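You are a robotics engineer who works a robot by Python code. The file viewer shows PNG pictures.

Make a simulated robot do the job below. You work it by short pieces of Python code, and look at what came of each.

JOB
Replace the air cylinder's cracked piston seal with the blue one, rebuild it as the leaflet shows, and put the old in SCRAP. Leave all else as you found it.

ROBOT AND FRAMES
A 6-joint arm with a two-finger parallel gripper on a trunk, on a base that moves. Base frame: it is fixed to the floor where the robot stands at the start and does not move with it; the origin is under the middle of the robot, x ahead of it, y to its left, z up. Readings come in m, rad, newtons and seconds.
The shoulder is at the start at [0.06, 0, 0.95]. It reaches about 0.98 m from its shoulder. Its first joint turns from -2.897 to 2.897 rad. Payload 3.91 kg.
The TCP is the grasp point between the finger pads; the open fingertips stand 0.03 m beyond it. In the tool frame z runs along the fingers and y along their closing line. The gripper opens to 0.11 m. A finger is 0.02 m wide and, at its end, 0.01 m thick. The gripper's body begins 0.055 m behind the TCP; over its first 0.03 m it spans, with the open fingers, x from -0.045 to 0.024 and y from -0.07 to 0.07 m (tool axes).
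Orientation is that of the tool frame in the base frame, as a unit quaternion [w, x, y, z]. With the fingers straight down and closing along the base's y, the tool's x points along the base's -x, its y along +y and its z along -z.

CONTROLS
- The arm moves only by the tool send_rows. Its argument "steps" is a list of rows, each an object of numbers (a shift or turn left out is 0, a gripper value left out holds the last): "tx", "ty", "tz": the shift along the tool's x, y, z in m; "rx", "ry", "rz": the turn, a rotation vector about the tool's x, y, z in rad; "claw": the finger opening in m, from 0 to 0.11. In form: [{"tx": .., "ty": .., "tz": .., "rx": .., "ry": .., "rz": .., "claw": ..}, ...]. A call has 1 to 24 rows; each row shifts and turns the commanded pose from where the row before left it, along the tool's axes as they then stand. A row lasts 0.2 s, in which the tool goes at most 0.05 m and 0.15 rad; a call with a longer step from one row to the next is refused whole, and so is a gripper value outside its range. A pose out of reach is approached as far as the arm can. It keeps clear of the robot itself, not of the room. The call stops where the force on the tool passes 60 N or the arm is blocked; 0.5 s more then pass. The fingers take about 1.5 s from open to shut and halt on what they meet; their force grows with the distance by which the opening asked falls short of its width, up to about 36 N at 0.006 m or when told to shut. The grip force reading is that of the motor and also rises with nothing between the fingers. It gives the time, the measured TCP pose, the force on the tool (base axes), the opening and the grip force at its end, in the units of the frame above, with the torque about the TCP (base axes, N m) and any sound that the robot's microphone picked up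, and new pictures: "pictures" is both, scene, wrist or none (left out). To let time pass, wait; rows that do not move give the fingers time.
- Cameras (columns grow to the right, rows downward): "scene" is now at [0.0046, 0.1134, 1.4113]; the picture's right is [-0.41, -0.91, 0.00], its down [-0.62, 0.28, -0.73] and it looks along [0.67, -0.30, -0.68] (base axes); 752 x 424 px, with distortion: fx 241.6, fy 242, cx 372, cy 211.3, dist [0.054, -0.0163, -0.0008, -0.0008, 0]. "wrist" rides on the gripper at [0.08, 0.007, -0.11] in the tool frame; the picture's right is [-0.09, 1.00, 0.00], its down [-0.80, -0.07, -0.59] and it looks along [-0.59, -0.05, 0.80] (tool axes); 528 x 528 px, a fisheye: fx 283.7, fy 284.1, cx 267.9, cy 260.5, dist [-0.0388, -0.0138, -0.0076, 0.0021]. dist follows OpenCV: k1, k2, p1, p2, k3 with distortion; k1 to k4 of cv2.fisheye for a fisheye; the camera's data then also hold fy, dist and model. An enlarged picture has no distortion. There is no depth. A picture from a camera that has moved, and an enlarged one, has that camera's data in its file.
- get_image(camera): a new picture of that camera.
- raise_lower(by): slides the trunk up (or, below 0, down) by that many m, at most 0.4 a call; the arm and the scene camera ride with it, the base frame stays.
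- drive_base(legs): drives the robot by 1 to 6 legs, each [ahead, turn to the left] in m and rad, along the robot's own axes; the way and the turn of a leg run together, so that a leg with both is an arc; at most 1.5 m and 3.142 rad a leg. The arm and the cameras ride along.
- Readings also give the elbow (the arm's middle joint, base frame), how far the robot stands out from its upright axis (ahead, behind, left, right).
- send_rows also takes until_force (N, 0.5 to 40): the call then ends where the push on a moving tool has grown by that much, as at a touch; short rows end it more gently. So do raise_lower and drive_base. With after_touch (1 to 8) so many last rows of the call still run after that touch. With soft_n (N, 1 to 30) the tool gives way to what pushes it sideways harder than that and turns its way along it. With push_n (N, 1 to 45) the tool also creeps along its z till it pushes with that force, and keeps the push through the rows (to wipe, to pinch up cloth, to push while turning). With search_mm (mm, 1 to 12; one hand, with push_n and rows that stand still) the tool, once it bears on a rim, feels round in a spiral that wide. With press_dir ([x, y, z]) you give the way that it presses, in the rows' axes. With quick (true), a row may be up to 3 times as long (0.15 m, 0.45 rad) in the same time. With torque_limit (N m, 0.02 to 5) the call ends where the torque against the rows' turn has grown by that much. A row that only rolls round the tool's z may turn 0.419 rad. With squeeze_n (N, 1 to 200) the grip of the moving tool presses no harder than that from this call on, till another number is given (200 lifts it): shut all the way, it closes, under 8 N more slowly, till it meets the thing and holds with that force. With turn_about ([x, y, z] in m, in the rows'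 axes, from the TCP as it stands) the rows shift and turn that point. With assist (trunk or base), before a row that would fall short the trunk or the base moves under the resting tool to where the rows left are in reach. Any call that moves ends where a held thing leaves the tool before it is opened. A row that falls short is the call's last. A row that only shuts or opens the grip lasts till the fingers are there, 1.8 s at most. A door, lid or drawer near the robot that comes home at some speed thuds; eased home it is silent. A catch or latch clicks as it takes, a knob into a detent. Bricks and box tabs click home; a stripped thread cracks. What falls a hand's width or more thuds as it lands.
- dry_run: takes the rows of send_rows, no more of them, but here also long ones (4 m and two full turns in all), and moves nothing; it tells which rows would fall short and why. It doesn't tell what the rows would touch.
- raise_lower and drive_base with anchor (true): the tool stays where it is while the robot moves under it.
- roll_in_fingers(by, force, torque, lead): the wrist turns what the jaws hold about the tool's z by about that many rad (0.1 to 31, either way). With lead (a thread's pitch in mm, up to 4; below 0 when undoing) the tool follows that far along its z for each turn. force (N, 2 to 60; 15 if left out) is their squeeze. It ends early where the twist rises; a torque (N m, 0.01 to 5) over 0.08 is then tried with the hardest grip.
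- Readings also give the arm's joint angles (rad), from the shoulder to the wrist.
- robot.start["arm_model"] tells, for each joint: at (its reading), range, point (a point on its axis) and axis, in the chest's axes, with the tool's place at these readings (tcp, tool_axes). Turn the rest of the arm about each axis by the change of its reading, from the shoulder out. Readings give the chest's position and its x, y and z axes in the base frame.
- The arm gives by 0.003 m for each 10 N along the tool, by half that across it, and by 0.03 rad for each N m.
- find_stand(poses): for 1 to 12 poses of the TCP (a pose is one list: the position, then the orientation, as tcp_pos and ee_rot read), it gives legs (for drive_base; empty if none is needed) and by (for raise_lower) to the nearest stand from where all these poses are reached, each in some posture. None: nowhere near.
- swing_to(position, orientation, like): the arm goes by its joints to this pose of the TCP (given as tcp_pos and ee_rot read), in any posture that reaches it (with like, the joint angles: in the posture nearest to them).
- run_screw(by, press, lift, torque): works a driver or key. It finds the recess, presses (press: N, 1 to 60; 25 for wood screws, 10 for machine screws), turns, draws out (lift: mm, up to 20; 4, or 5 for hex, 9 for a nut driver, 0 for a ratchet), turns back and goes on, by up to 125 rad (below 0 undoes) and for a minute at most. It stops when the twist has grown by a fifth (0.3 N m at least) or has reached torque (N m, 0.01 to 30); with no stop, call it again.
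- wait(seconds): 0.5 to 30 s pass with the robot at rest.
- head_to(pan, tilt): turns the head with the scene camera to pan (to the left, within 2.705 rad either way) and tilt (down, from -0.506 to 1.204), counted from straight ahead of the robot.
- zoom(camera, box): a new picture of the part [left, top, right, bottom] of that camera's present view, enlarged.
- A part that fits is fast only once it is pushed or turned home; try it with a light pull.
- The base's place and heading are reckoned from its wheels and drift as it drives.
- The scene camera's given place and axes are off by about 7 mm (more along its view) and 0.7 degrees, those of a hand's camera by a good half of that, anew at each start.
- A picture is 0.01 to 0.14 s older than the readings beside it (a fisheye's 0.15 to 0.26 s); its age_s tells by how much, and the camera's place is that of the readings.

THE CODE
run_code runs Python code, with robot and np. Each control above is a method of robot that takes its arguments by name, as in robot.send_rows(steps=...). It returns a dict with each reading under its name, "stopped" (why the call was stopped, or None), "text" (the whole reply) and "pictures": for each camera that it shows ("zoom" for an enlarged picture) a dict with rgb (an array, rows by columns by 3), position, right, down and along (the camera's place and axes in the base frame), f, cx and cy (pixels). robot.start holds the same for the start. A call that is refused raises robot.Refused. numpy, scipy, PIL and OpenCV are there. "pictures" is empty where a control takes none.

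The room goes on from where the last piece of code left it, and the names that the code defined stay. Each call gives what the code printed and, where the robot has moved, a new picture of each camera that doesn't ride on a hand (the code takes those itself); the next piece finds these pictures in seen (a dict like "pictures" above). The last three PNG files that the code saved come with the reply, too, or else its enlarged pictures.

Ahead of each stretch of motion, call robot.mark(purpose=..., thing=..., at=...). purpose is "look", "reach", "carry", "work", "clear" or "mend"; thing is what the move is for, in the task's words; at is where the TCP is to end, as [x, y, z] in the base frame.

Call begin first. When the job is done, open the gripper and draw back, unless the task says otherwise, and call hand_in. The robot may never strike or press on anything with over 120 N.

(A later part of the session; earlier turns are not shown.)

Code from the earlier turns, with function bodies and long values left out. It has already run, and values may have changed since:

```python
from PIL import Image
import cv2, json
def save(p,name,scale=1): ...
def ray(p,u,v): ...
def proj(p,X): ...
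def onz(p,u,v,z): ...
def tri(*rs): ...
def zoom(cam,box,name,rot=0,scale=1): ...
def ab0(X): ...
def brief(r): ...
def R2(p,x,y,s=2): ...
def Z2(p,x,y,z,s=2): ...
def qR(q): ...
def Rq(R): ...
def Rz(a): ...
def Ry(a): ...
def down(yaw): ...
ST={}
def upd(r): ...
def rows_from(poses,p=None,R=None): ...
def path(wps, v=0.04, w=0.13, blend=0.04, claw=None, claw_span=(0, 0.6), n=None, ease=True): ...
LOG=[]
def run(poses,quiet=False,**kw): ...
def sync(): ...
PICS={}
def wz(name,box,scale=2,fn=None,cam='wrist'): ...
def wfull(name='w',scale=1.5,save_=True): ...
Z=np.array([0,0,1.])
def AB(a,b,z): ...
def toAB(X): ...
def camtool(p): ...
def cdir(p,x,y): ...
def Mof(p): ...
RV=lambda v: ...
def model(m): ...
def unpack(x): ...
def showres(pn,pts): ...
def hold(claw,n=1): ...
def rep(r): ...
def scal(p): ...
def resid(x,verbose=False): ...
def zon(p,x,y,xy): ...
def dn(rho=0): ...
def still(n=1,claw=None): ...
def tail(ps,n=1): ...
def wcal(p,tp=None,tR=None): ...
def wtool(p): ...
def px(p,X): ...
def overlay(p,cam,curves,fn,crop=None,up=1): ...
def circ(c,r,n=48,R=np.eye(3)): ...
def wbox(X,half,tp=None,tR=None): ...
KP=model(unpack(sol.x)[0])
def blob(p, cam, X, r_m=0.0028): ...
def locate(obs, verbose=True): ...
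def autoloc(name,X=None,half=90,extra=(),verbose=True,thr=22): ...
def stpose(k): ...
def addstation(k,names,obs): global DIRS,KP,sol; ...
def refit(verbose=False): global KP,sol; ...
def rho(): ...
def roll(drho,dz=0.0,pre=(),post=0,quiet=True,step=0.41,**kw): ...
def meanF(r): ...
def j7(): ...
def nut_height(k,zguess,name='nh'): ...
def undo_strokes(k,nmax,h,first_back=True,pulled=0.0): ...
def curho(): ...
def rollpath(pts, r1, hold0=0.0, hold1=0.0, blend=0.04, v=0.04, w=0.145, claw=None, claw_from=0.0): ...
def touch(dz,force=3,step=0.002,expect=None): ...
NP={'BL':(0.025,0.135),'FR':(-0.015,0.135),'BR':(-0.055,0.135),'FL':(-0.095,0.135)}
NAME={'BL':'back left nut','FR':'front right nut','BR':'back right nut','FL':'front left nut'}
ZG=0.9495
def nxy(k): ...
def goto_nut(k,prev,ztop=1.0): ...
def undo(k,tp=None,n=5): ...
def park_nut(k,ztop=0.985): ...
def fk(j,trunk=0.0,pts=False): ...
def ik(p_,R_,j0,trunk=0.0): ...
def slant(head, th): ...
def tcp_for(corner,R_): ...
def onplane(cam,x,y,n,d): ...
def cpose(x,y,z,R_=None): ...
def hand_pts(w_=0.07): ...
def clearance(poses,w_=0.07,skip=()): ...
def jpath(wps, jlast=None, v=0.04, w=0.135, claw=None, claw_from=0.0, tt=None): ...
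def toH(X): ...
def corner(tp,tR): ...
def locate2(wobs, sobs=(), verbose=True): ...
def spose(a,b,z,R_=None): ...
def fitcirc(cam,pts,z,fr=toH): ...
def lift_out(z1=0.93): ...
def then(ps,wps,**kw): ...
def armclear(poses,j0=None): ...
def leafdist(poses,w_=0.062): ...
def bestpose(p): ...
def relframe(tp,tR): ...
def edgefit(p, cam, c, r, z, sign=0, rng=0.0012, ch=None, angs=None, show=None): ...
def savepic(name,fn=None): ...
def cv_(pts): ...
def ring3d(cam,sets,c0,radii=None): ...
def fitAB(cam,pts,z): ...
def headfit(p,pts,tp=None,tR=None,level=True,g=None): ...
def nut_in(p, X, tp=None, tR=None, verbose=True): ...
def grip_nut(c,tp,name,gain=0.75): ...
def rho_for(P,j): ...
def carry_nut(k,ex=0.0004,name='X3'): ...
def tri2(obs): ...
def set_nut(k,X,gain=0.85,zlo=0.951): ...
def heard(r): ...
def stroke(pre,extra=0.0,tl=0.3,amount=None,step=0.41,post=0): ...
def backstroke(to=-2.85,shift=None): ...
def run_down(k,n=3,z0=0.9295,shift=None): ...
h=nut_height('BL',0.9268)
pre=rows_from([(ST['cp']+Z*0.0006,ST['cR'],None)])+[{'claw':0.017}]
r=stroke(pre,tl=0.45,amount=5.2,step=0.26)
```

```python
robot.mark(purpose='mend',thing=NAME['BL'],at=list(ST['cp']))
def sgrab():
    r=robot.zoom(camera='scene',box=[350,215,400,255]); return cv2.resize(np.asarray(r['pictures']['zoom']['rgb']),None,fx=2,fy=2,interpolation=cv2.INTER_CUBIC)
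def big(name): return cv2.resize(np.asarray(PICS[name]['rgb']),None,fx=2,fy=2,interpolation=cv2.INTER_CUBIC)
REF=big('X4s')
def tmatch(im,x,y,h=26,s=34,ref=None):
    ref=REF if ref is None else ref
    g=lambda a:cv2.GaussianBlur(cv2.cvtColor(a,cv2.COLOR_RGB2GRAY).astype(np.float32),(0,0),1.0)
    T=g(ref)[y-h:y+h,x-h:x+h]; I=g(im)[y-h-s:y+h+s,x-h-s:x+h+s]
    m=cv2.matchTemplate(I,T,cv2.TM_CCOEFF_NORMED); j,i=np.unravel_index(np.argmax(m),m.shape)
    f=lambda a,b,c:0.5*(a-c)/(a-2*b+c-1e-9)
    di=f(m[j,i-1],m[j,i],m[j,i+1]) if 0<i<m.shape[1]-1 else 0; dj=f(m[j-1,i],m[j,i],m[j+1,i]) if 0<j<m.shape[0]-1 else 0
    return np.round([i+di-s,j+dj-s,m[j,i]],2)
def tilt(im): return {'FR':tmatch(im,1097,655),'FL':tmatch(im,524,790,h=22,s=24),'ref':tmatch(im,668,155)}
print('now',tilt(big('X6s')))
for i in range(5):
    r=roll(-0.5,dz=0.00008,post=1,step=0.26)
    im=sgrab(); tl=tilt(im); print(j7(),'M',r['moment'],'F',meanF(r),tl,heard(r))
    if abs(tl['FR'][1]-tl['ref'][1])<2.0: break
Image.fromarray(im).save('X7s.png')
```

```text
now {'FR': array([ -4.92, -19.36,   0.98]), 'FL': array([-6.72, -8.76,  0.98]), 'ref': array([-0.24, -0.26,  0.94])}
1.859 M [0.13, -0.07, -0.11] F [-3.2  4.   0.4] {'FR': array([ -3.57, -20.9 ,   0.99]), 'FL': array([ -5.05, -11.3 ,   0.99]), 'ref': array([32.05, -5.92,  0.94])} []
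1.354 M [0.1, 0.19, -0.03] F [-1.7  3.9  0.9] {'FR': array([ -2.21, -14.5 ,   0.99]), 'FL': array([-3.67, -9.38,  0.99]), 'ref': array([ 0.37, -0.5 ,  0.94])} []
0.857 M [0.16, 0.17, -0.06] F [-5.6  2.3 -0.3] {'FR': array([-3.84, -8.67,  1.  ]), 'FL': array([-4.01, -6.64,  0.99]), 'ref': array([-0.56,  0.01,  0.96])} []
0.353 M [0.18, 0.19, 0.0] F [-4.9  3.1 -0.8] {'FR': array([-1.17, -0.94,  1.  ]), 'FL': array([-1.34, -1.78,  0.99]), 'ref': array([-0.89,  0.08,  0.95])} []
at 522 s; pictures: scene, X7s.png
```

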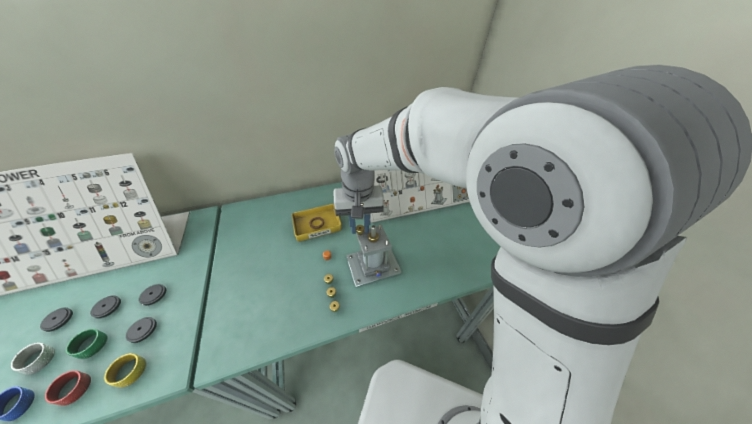

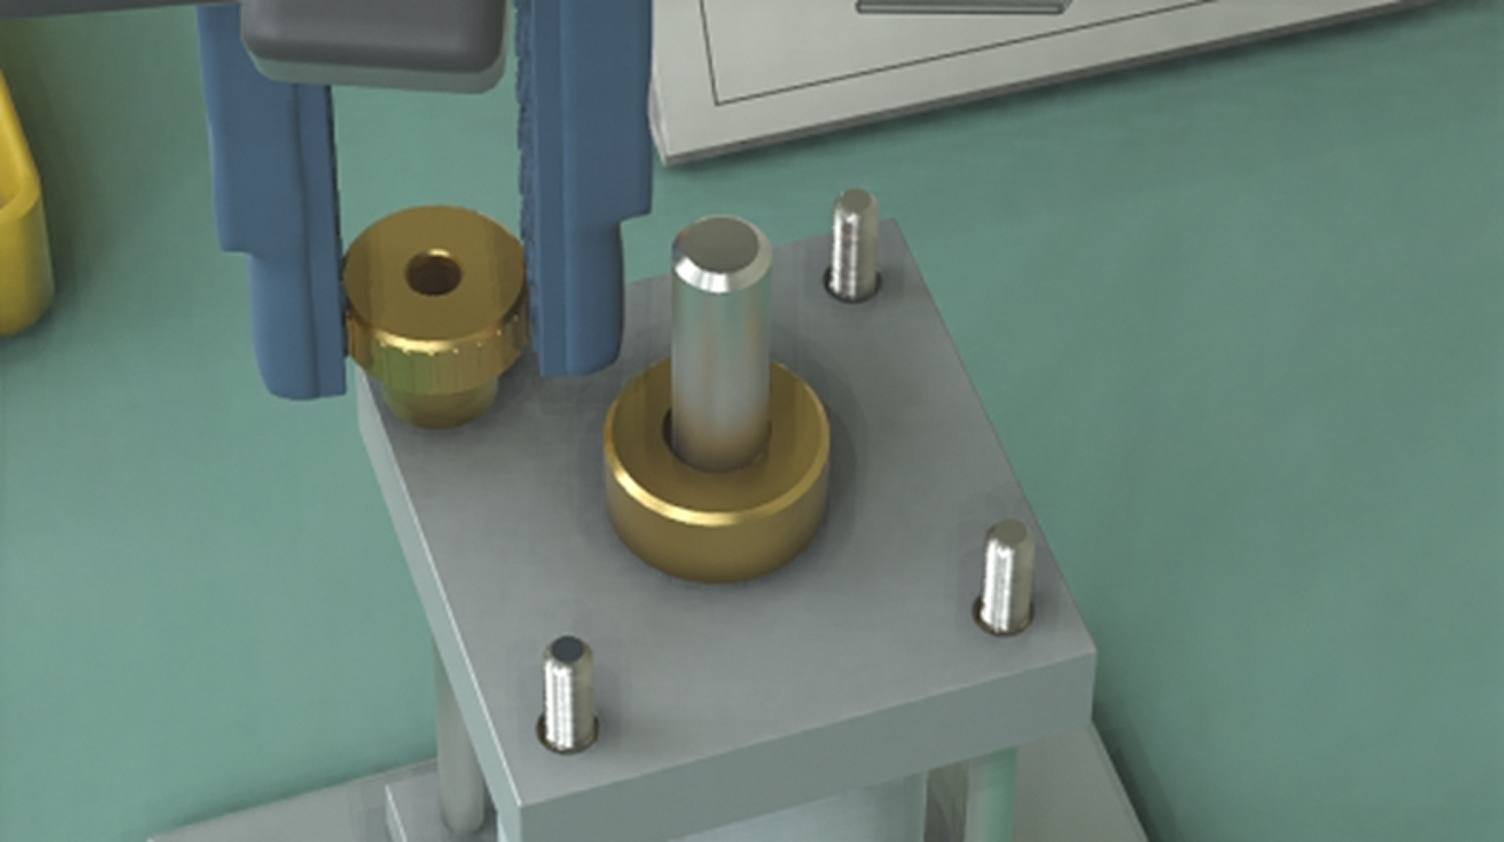

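```python
print('BL snug height',nut_height('BL',0.9265))
def fetch_nut(k,prev,name,ztop=1.0):
    robot.mark(purpose='clear',thing=NAME[prev],at=list(ST['cp']+Z*0.04))
    r=run(hold(0.0295,2),quiet=True); assert ST['w']>0.027
    a,b=NP[k]; robot.mark(purpose='reach',thing=NAME[k],at=list(AB(a,b,0.8243)))
    ST['cp']=(ST['cp']+ST['p'])/2
    p0=ST['cp'].copy()
    ps=rollpath([p0*[1,1,0]+Z*ztop,AB(a,b,ztop-0.01),AB(a,b,0.842)],0.0,hold0=0.02,hold1=0.03,blend=[0.018,0.05],w=0.149,claw=0.034,claw_from=0.5)
    cl=clearance(ps,0.03,skip=('barrel','head')); print(len(ps),cl)
    assert min(v[0] for kk,v in cl.items() if not kk.startswith('nut'))>0.004
    r=run(tail(ps,3))
    p=wz(name,[200,160,340,300],2)
    return nut_in(p,AB(a,b,0.802))
c,tp,tR=fetch_nut('FR','BL','Y1')
```

```text
BL snug height (np.float64(0.9265245027092504), np.float64(-0.5320343930461036))
10 {'rod': (0.0058, 0), 'tieFL': (0.0343, 8), 'tieBL': (0.0177, 0), 'tieBR': (0.0289, 0), 'nutBL': (0.0237, 9), 'nutFR': (0.0117, 9), 'nutBR': (0.0237, 9), 'table': (0.033, 9)}
t 525.7 | stop None | AB [-0.0152  0.1338  0.8435] err mm [-0.5 -1.   1.5] mrad [-3. -4.  4.] | F [-0.2, -0.4, -0.2] M [-0.04, -0.02, -0.02] | w 0.0336 ff 0.1 | j [-1.068, 0.41, 0.0, 2.012, -0.005, 0.717, 0.4] ['mean force: [0.0, 0.14, 0.34]']
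blob [554.2 387.6  78. ] centre [-0.0145  0.1357  0.802 ] rim [-0.0144  0.1358  0.802 ] 0.00354 0.00011 outer [-0.014   0.1356  0.8015] 0.01121 | hand [-0.0145  0.1343  0.843 ] nut-hand (tool) mm [ 0.07  1.53 41.04]
at 526 s; pictures: scene, Y1.png
```

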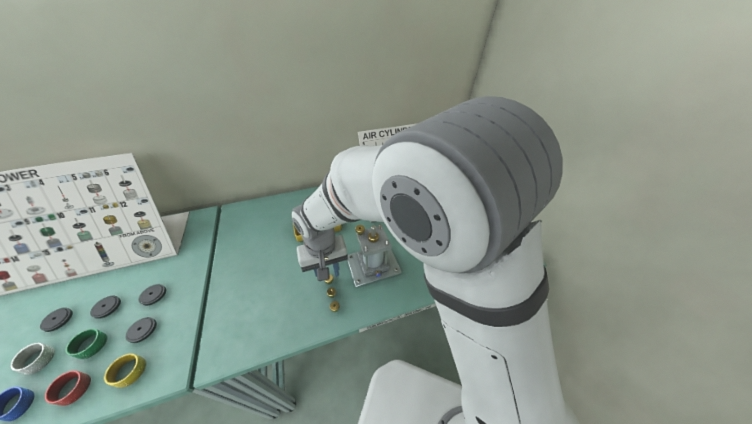

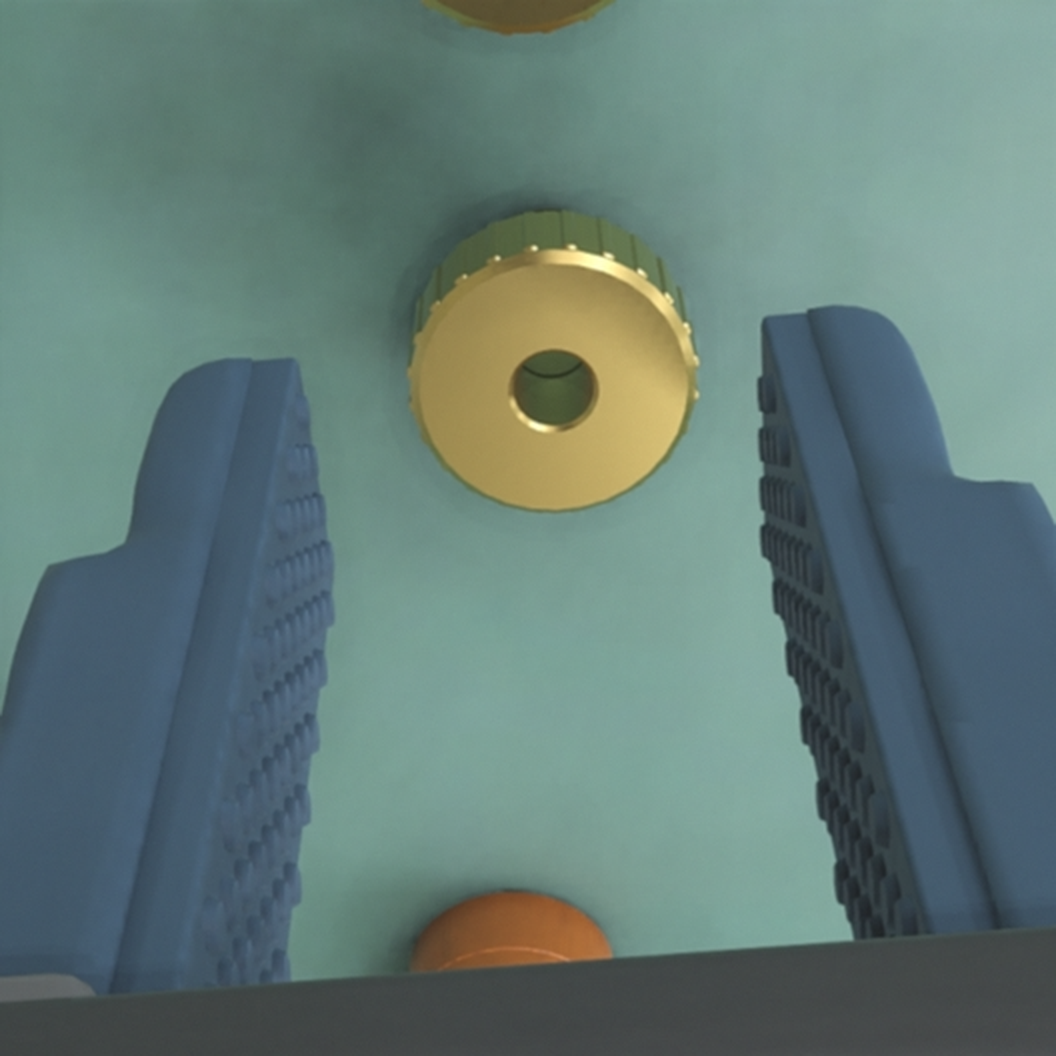

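```python
def carry_nut(k,ex,name,ztop=1.008):
    P=KP['t'+k]*[1,1,0]; rho=rho_for(P+Z*0.955,-2.84); P=P-dn(rho)[:,0]*ex
    robot.mark(purpose='carry',thing=NAME[k],at=list(P+Z*0.954))
    p0=ST['cp'].copy()
    ps=rollpath([p0*[1,1,0]+Z*ztop,P+Z*ztop,P+Z*0.969],rho,hold0=0.025,hold1=0.012,blend=[0.05,0.014],w=0.149)
    cl=clearance(ps,0.023,skip=('barrel','head')); 
    dn_=min(np.hypot(max(np.hypot(*toAB(q[0])[:2])-0.018,0),max(q[0][2]-0.045-0.953,0)) for q in ps)
    print(len(ps),cl,'nut to rod',round(dn_,4))
    assert min(v[0] for kk,v in cl.items() if not kk.startswith('nut'))>0.005 and dn_>0.007
    r=run(tail(ps,3))
    if r['stopped']: return
    tp,tR=autoloc(name,half=100,thr=12)
    wz(name+'b',[200,160,340,300],2); wz(name+'s',[350,215,400,265],2,cam='scene')
    return tp,tR
c2,tp2,tR2=grip_nut(c,tp,'Y2')
NT=tR2.T@(c2-tp2); print(NT)
if abs(NT[0])<0.001 and ST['w']>0.022:
    tp,tR=carry_nut('FR',NT[0],'Y3')
    X=tp+tR@NT; print('nut',toAB(X),'rod',toAB(KP['tFR']))
```

```text
t 527.8 | stop None | AB [-0.0142  0.1352  0.8241] err mm [ 0.3 -1.   0.8] mrad [ 3. -5.  5.] | F [0.0, -0.3, 0.5] M [-0.03, -0.02, 0.02] | w 0.0227 ff 20.3 | j [-1.072, 0.445, 0.0, 2.025, 0.002, 0.668, 0.396] ['mean force: [-0.21, -0.04, 0.22]']
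blob [541.5 505.5  66. ] centre [-0.0135  0.1355  0.802 ] rim [-0.0132  0.1354  0.802 ] 0.00374 2e-05 outer [-0.0131  0.1354  0.8015] 0.01126 | hand [-0.0138  0.1354  0.8236] nut-hand (tool) mm [-0.51 -0.04 21.65]
[-0.0005 -0.      0.0216]
23 {'rod': (0.0097, 21), 'tieFL': (0.0295, 2), 'tieFR': (0.0215, 22), 'tieBL': (0.036, 0), 'nutBL': (0.0201, 0), 'nutFR': (0.0052, 0), 'nutBR': (0.0205, 0), 'table': (0.0277, 0)} nut to rod 0.0128
t 533.4 | stop None | AB [-0.0259 -0.0286  0.9683] err mm [ 1.2 -0.9 -0.7] mrad [-1. -4.  7.] | F [-0.3, -0.5, -1.2] M [0.0, -0.04, -0.02] | w 0.0227 ff 20.6 | j [-0.712, 0.122, 0.0, 2.021, 0.0, 0.995, -2.848] ['mean force: [0.08, -0.03, -0.11]']
screws [(836, 762), (350, 607), (746, 435)]
true AB [-0.0257 -0.0292  0.9682] true-cmd mm (A,B,z) [ 1.62 -1.05 -0.8 ] rot [-1.7 -3.4  7.1] | from reading [ 0.2 -0.1 -0.6 -0.1 -0.1  0.6] res [-0.2 -0.5  0.7  0.2 -0.5 -0.1]
nut [-0.0261 -0.0291  0.9466] rod [-0.0278 -0.0281  0.9206]
at 533 s; pictures: scene, Y3.png, Y3b.png, Y3s.png
```

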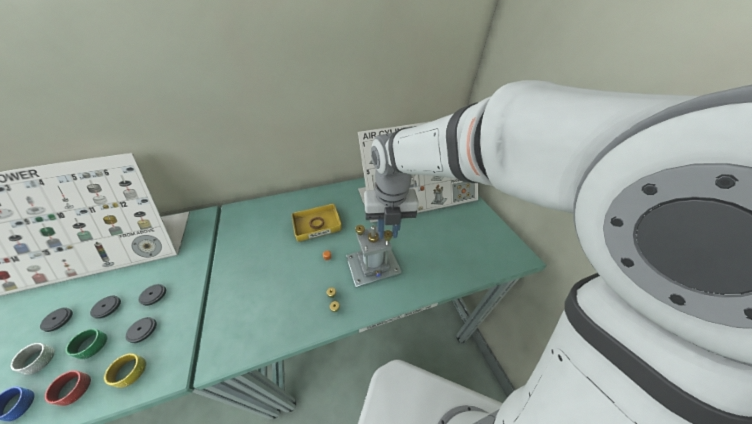

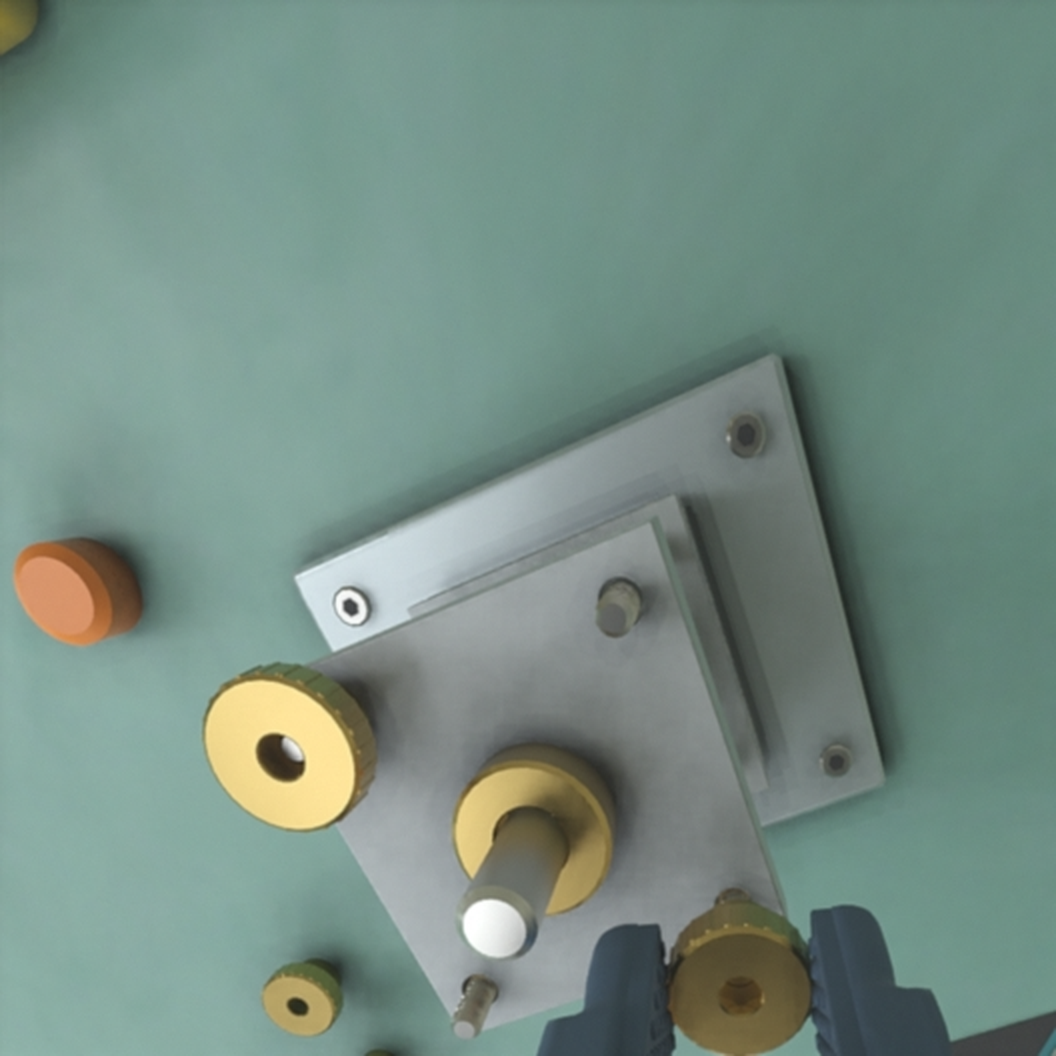

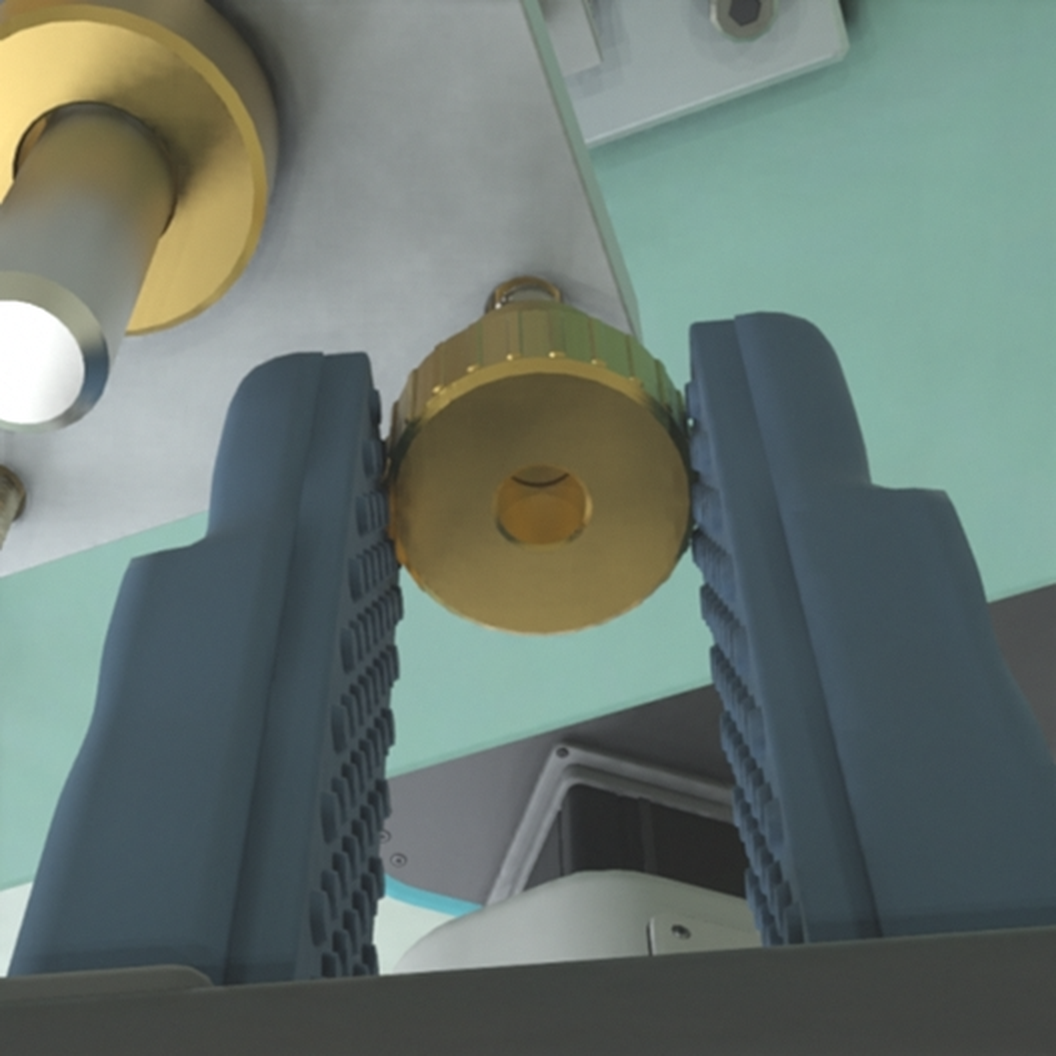

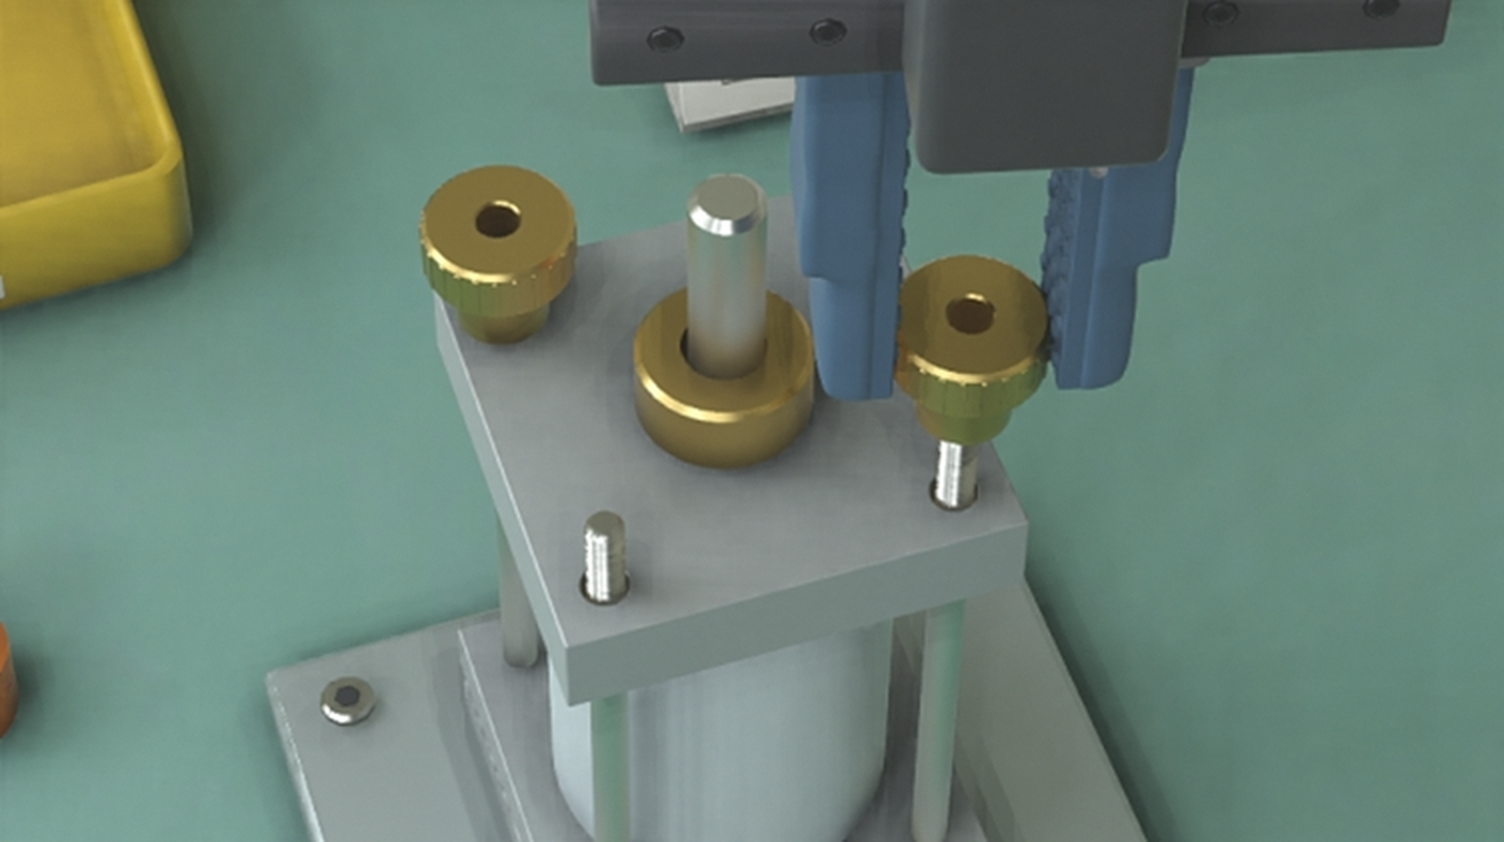

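```python
X2,e=tri2([(wcal(PICS['Y3b'],tp,tR),542,507),(scal(PICS['Y3s']),970,313)]); print(toAB(X2),e,tR.T@(X2-tp)*1000)
r=set_nut('FR',(X+X2)/2,gain=0.7,zlo=0.950)
tp,tR=autoloc('Y4',half=100,thr=12)
wz('Y4b',[200,160,340,300],2); wz('Y4s',[350,215,400,265],2,cam='scene')
print(nut_height('FR',0.931), toAB(tp+tR@NT))
```

```text
[-0.0263 -0.029   0.946 ] [0.08, 0.08] [-0.7047 -0.0666 22.2277]
t 535.9 | stop stopped in row 10: the force on the tool changed by as much as was asked; the commanded pose now lies on the row's line, as far along as the tool got | AB [-0.0269 -0.0278  0.9543] err mm [ 1.3 -0.8  4.3] mrad [-1. -4.  7.] | F [-0.5, 0.3, 0.1] M [0.01, 0.01, 0.0] | w 0.0227 ff 20.4 | j [-0.714, 0.138, 0.0, 2.046, 0.0, 0.955, -2.845] ["stopped in row 10: the force on the tool changed by as much as was asked; the commanded pose now lies on the row's line, as far along as the tool got"]
screws [(850, 765), (337, 602), (755, 419)]
true AB [-0.0272 -0.0281  0.9537] true-cmd mm (A,B,z) [ 1.28 -0.56  3.72] rot [-1.8 -3.   6.9] | from reading [-0.8  0.3 -0.6  0.2  0.8  0.5] res [-0.1 -0.4  0.8  0.3 -0.4  0.2]
(np.float64(0.9301923820109235), np.float64(-1.529464973328345)) [-0.0276 -0.0279  0.9321]
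at 536 s; pictures: scene, Y4.png, Y4b.png, Y4s.png
```

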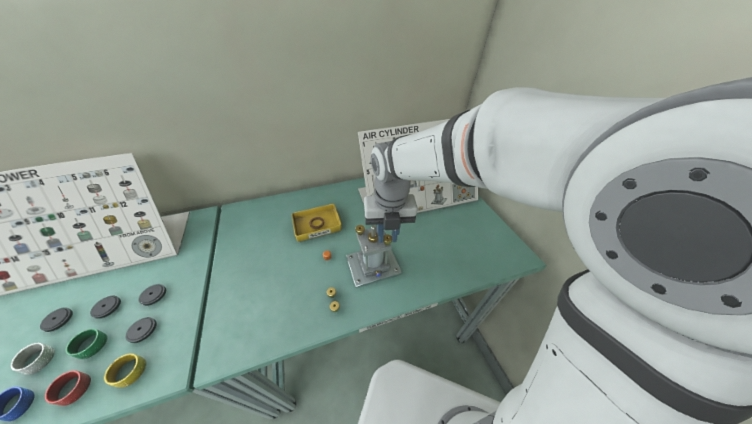

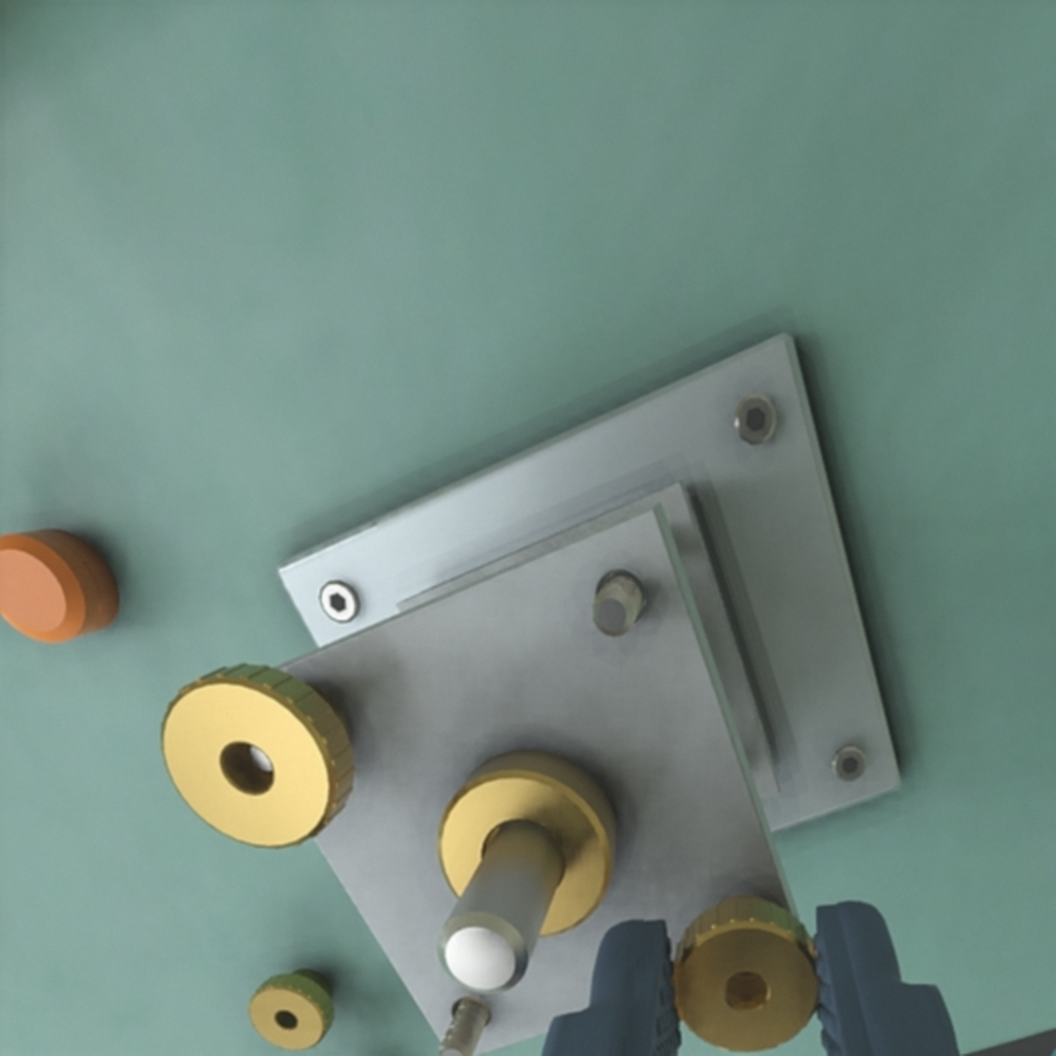

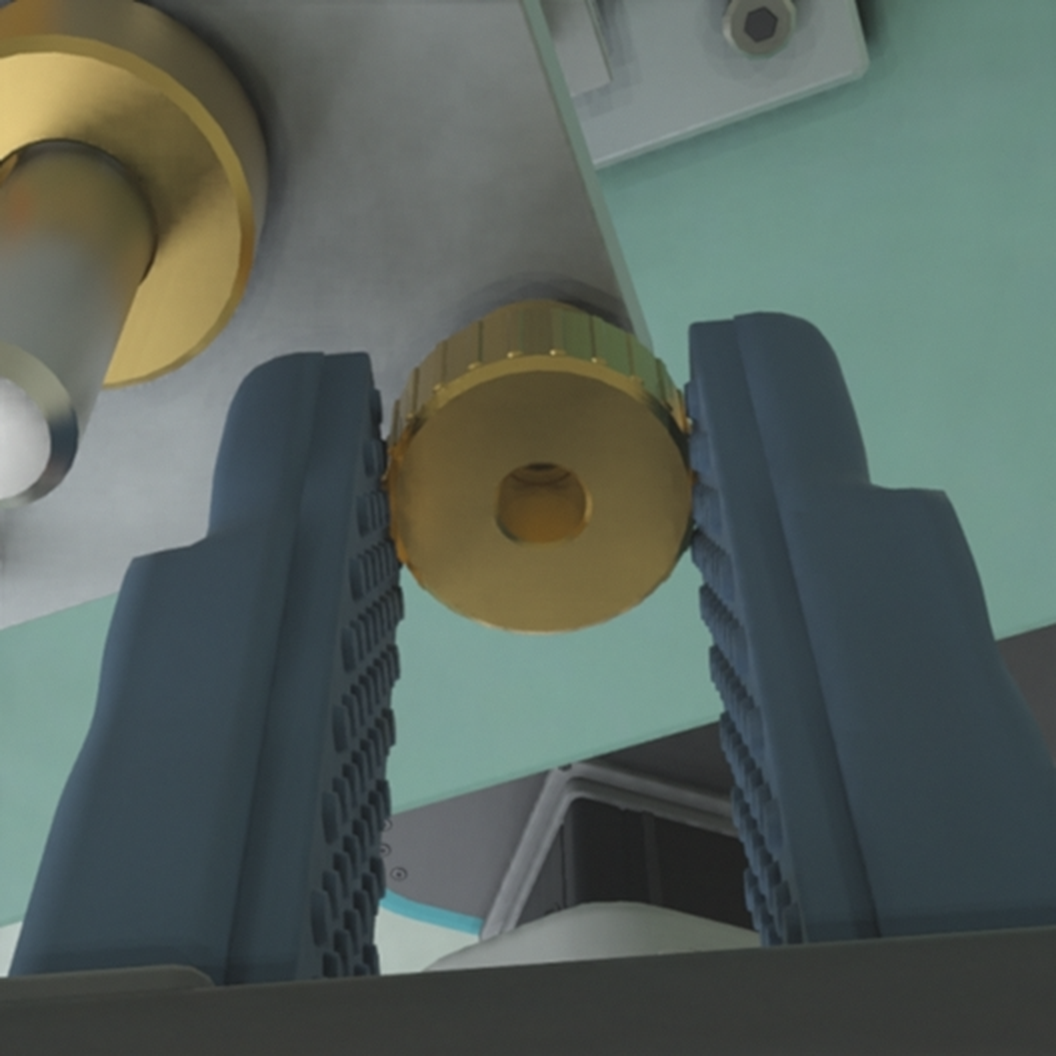

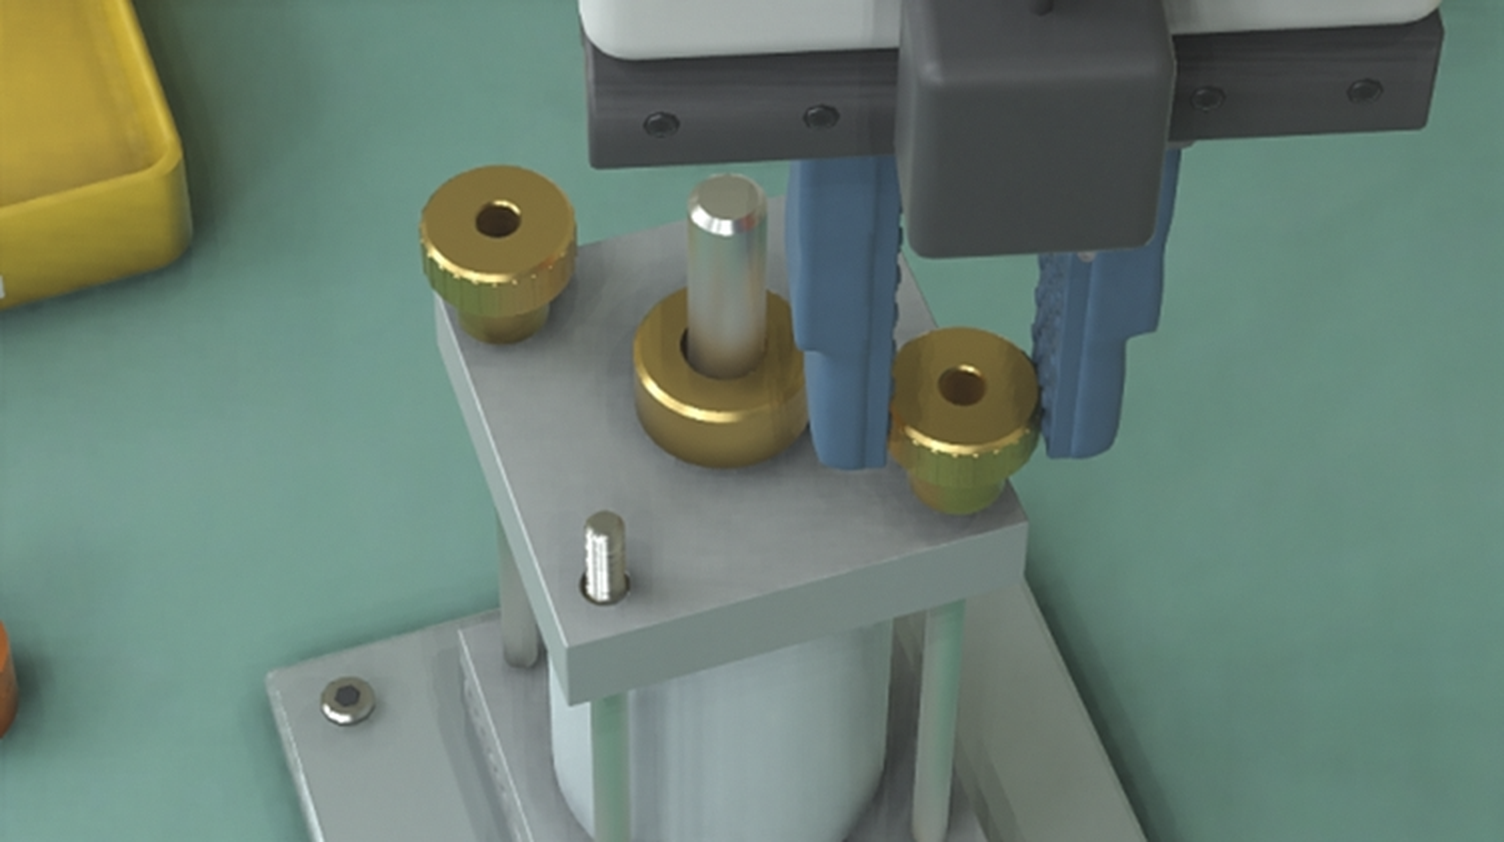

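```python
def start_nut(k,tp):
    robot.mark(purpose='work',thing=NAME[k],at=list(nxy(k)+Z*ZG))
    ST['cp']=tp.copy()
    pre=rows_from([(KP['t'+k]*[1,1,0]+Z*(tp[2]-0.0009),ST['cR'],None)])
    return stroke(pre)
def run_down(k,n=3,z0=0.9294):
    for i in range(n):
        F=meanF(ST['r'])
        r=backstroke()
        if r['stopped']: return r
        h=nut_height(k,z0-i*0.0009); print(' height %.4f'%h[0],round(h[1],1),'w',r['width'])
        if abs(h[0]-(z0-i*0.0009))>0.0007: print('not following'); return r
        pre=[{'claw':0.0195}]
        if i==0: pre=rows_from([(ST['cp']+Z*0.0009,ST['cR'],None)])+pre
        r=stroke(pre)
        if r['stopped']: return r
    return r
PITCH=0.001
r=start_nut('FR',tp)
if not r['stopped']: r=run_down('FR')
wz('Y5s',[350,215,400,265],2,cam='scene')
```

```text
t 539.2 stop None z cmd 0.9519 AB [-0.0277 -0.0271  0.9524] F [1.2 1.9 5.9] M [0.02, -0.02, 0.06] w 0.0227 ff 20.0 j7 2.841 []
 height 0.9293 -1.1 w 0.0299
t 547.5 stop None z cmd 0.9519 AB [-0.027  -0.0274  0.9507] F [-2.8  0.8  2.7] M [0.07, 0.11, 0.02] w 0.0228 ff 19.5 j7 2.852 []
 height 0.9285 -1.0 w 0.0297
t 555.2 stop None z cmd 0.9510 AB [-0.0275 -0.0253  0.9502] F [-0.1 -0.1  1. ] M [0.01, 0.03, -0.01] w 0.0228 ff 20.4 j7 2.855 []
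 height 0.9274 -0.9 w 0.0298
t 562.7 stop None z cmd 0.9501 AB [-0.0258 -0.0268  0.9487] F [ 1.6  2.3 -0.3] M [0.01, 0.04, 0.01] w 0.0228 ff 19.7 j7 2.855 []
at 563 s; pictures: scene, Y5s.png
```

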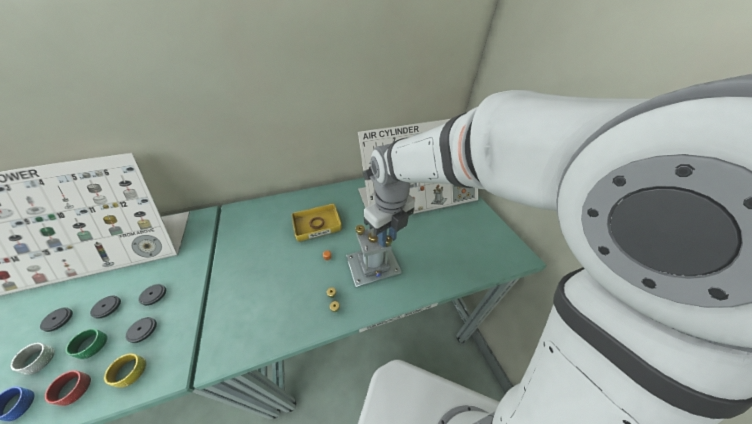

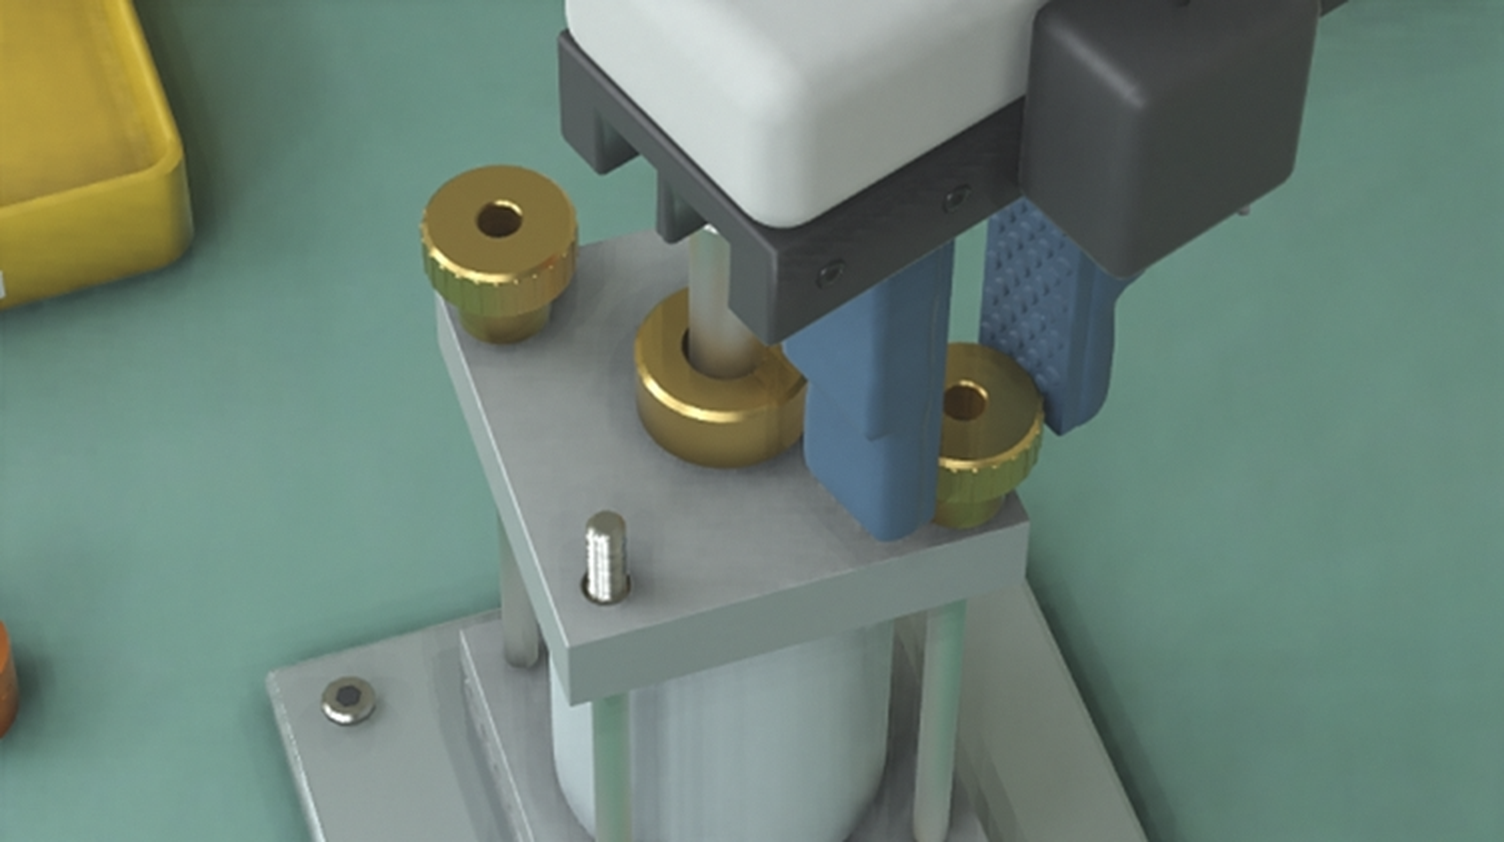

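```python
def tighten(k,fast=5,slow=17,sstep=0.17,tl=0.35,lift=0.0005,claw=0.017):
    rows=(rows_from([(ST['cp']+Z*lift,ST['cR'],None)]) if lift else [])+[{'claw':claw}]
    rows+=[{'rz':0.41,'tz':0.41/6.283*PITCH}]*fast+[{'rz':sstep,'tz':sstep/6.283*PITCH}]*slow
    j0=j7(); rho0=curho()
    r=robot.send_rows(steps=rows,torque_limit=tl); upd(r); LOG.append(r['text'])
    d=j7()-j0; ST['cR']=ST['cR']@Rz(d); ST['cp']=ST['cp']+Z*(lift-d/6.283*PITCH)
    print('turned',round(d,2)); rep(r); return r
r=backstroke()
h=nut_height('FR',0.9266); print(' height %.4f'%h[0],round(h[1],1),'w',r['width'])
r=tighten('FR')
print(nut_height('FR',0.9262))
wz('Y6s',[350,215,400,265],2,cam='scene')
```

```text
height 0.9266 -0.8 w 0.03
turned 3.31
t 571.4 | stop stopped in row 15: the torque grew by the amount asked; the commanded pose is now the measured one | AB [-0.0263 -0.0291  0.9483] err mm [ 1.1 -1.5 -1.8] mrad [-1. -4. 17.] | F [-0.2, 0.0, 0.2] M [-0.01, 0.0, -0.18] | w 0.0231 ff 36.2 | j [-0.716, 0.145, 0.0, 2.053, -0.003, 0.939, 0.449] ['stopped in row 15: the torque grew by the amount asked; the commanded pose is now the measured one']
(np.float64(0.9262522805391933), np.float64(-0.9856078371909689))
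at 571 s; pictures: scene, Y6s.png
```

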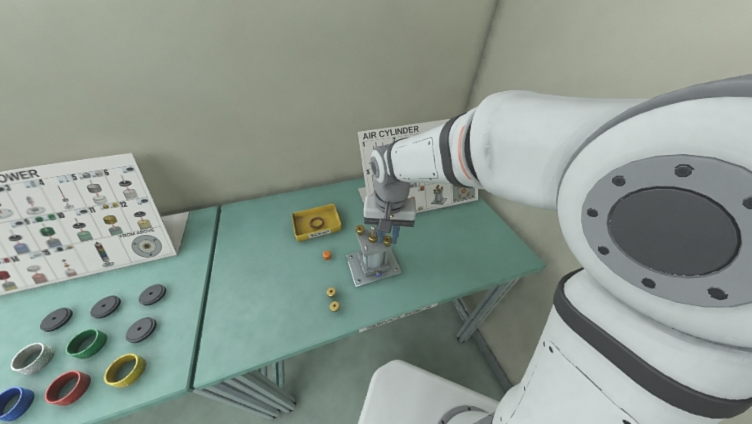

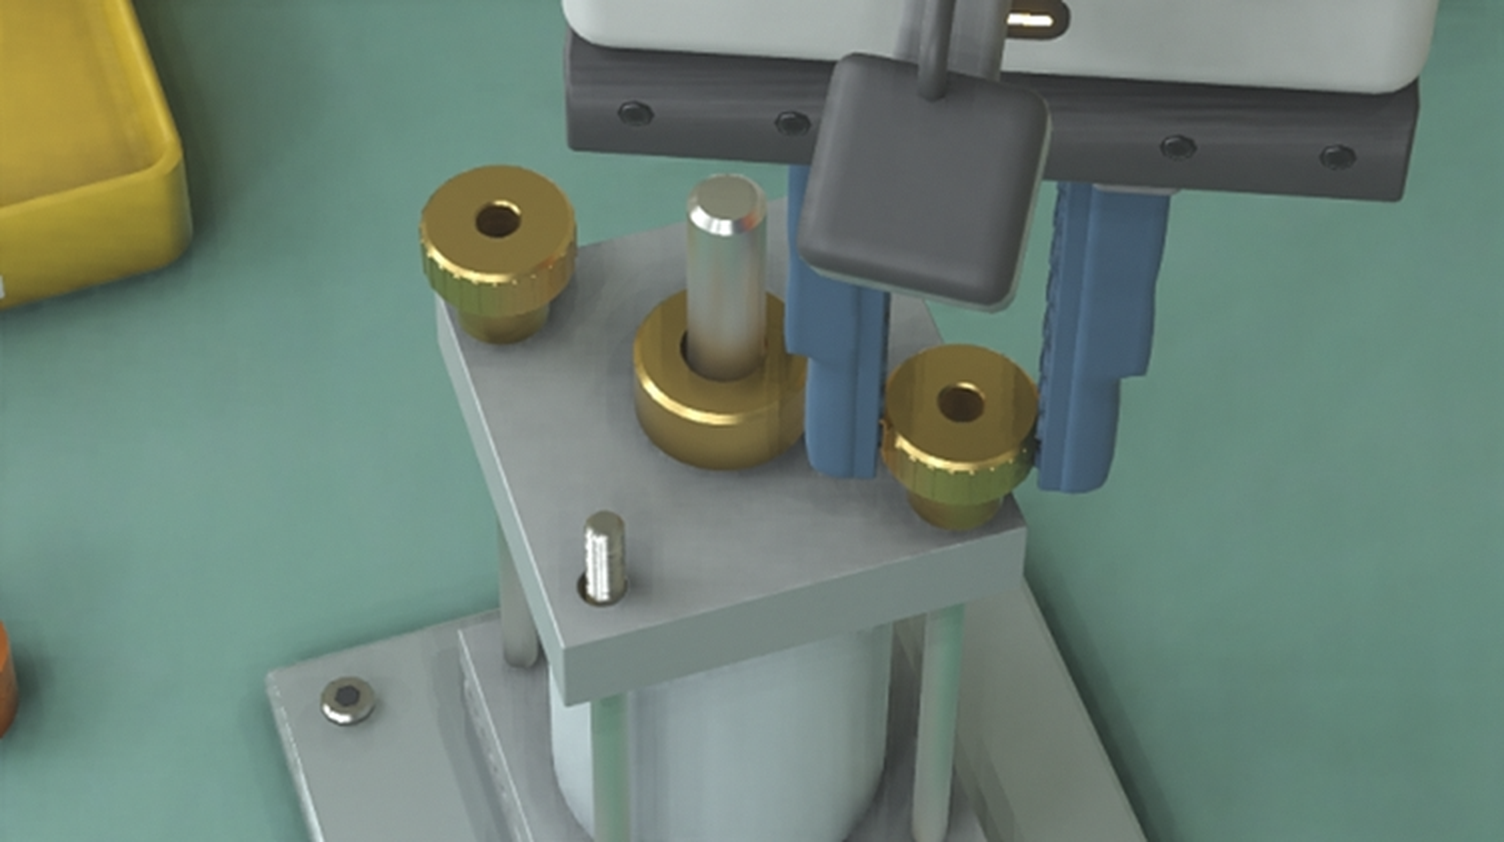

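```python
def nip(target=0.3,step=0.04,n=10):
    for i in range(n):
        r=roll(step,post=2,step=0.41)
        print(' nip',j7(),'M',r['moment'],'F',meanF(r),heard(r))
        if r['moment'][2]>=target or r['stopped']: break
    return r
r=nip()
print(nut_height('FR',0.9262))
```

```text
nip 0.473 M [0.06, -0.02, 0.21] F [-0.23 -0.52  0.71] []
 nip 0.518 M [0.0, -0.02, 0.3] F [-0.47 -0.6   0.46] []
(np.float64(0.9262144292973159), np.float64(-1.1223390399481445))
at 573 s; pictures: scene, 520_zoom.png
```

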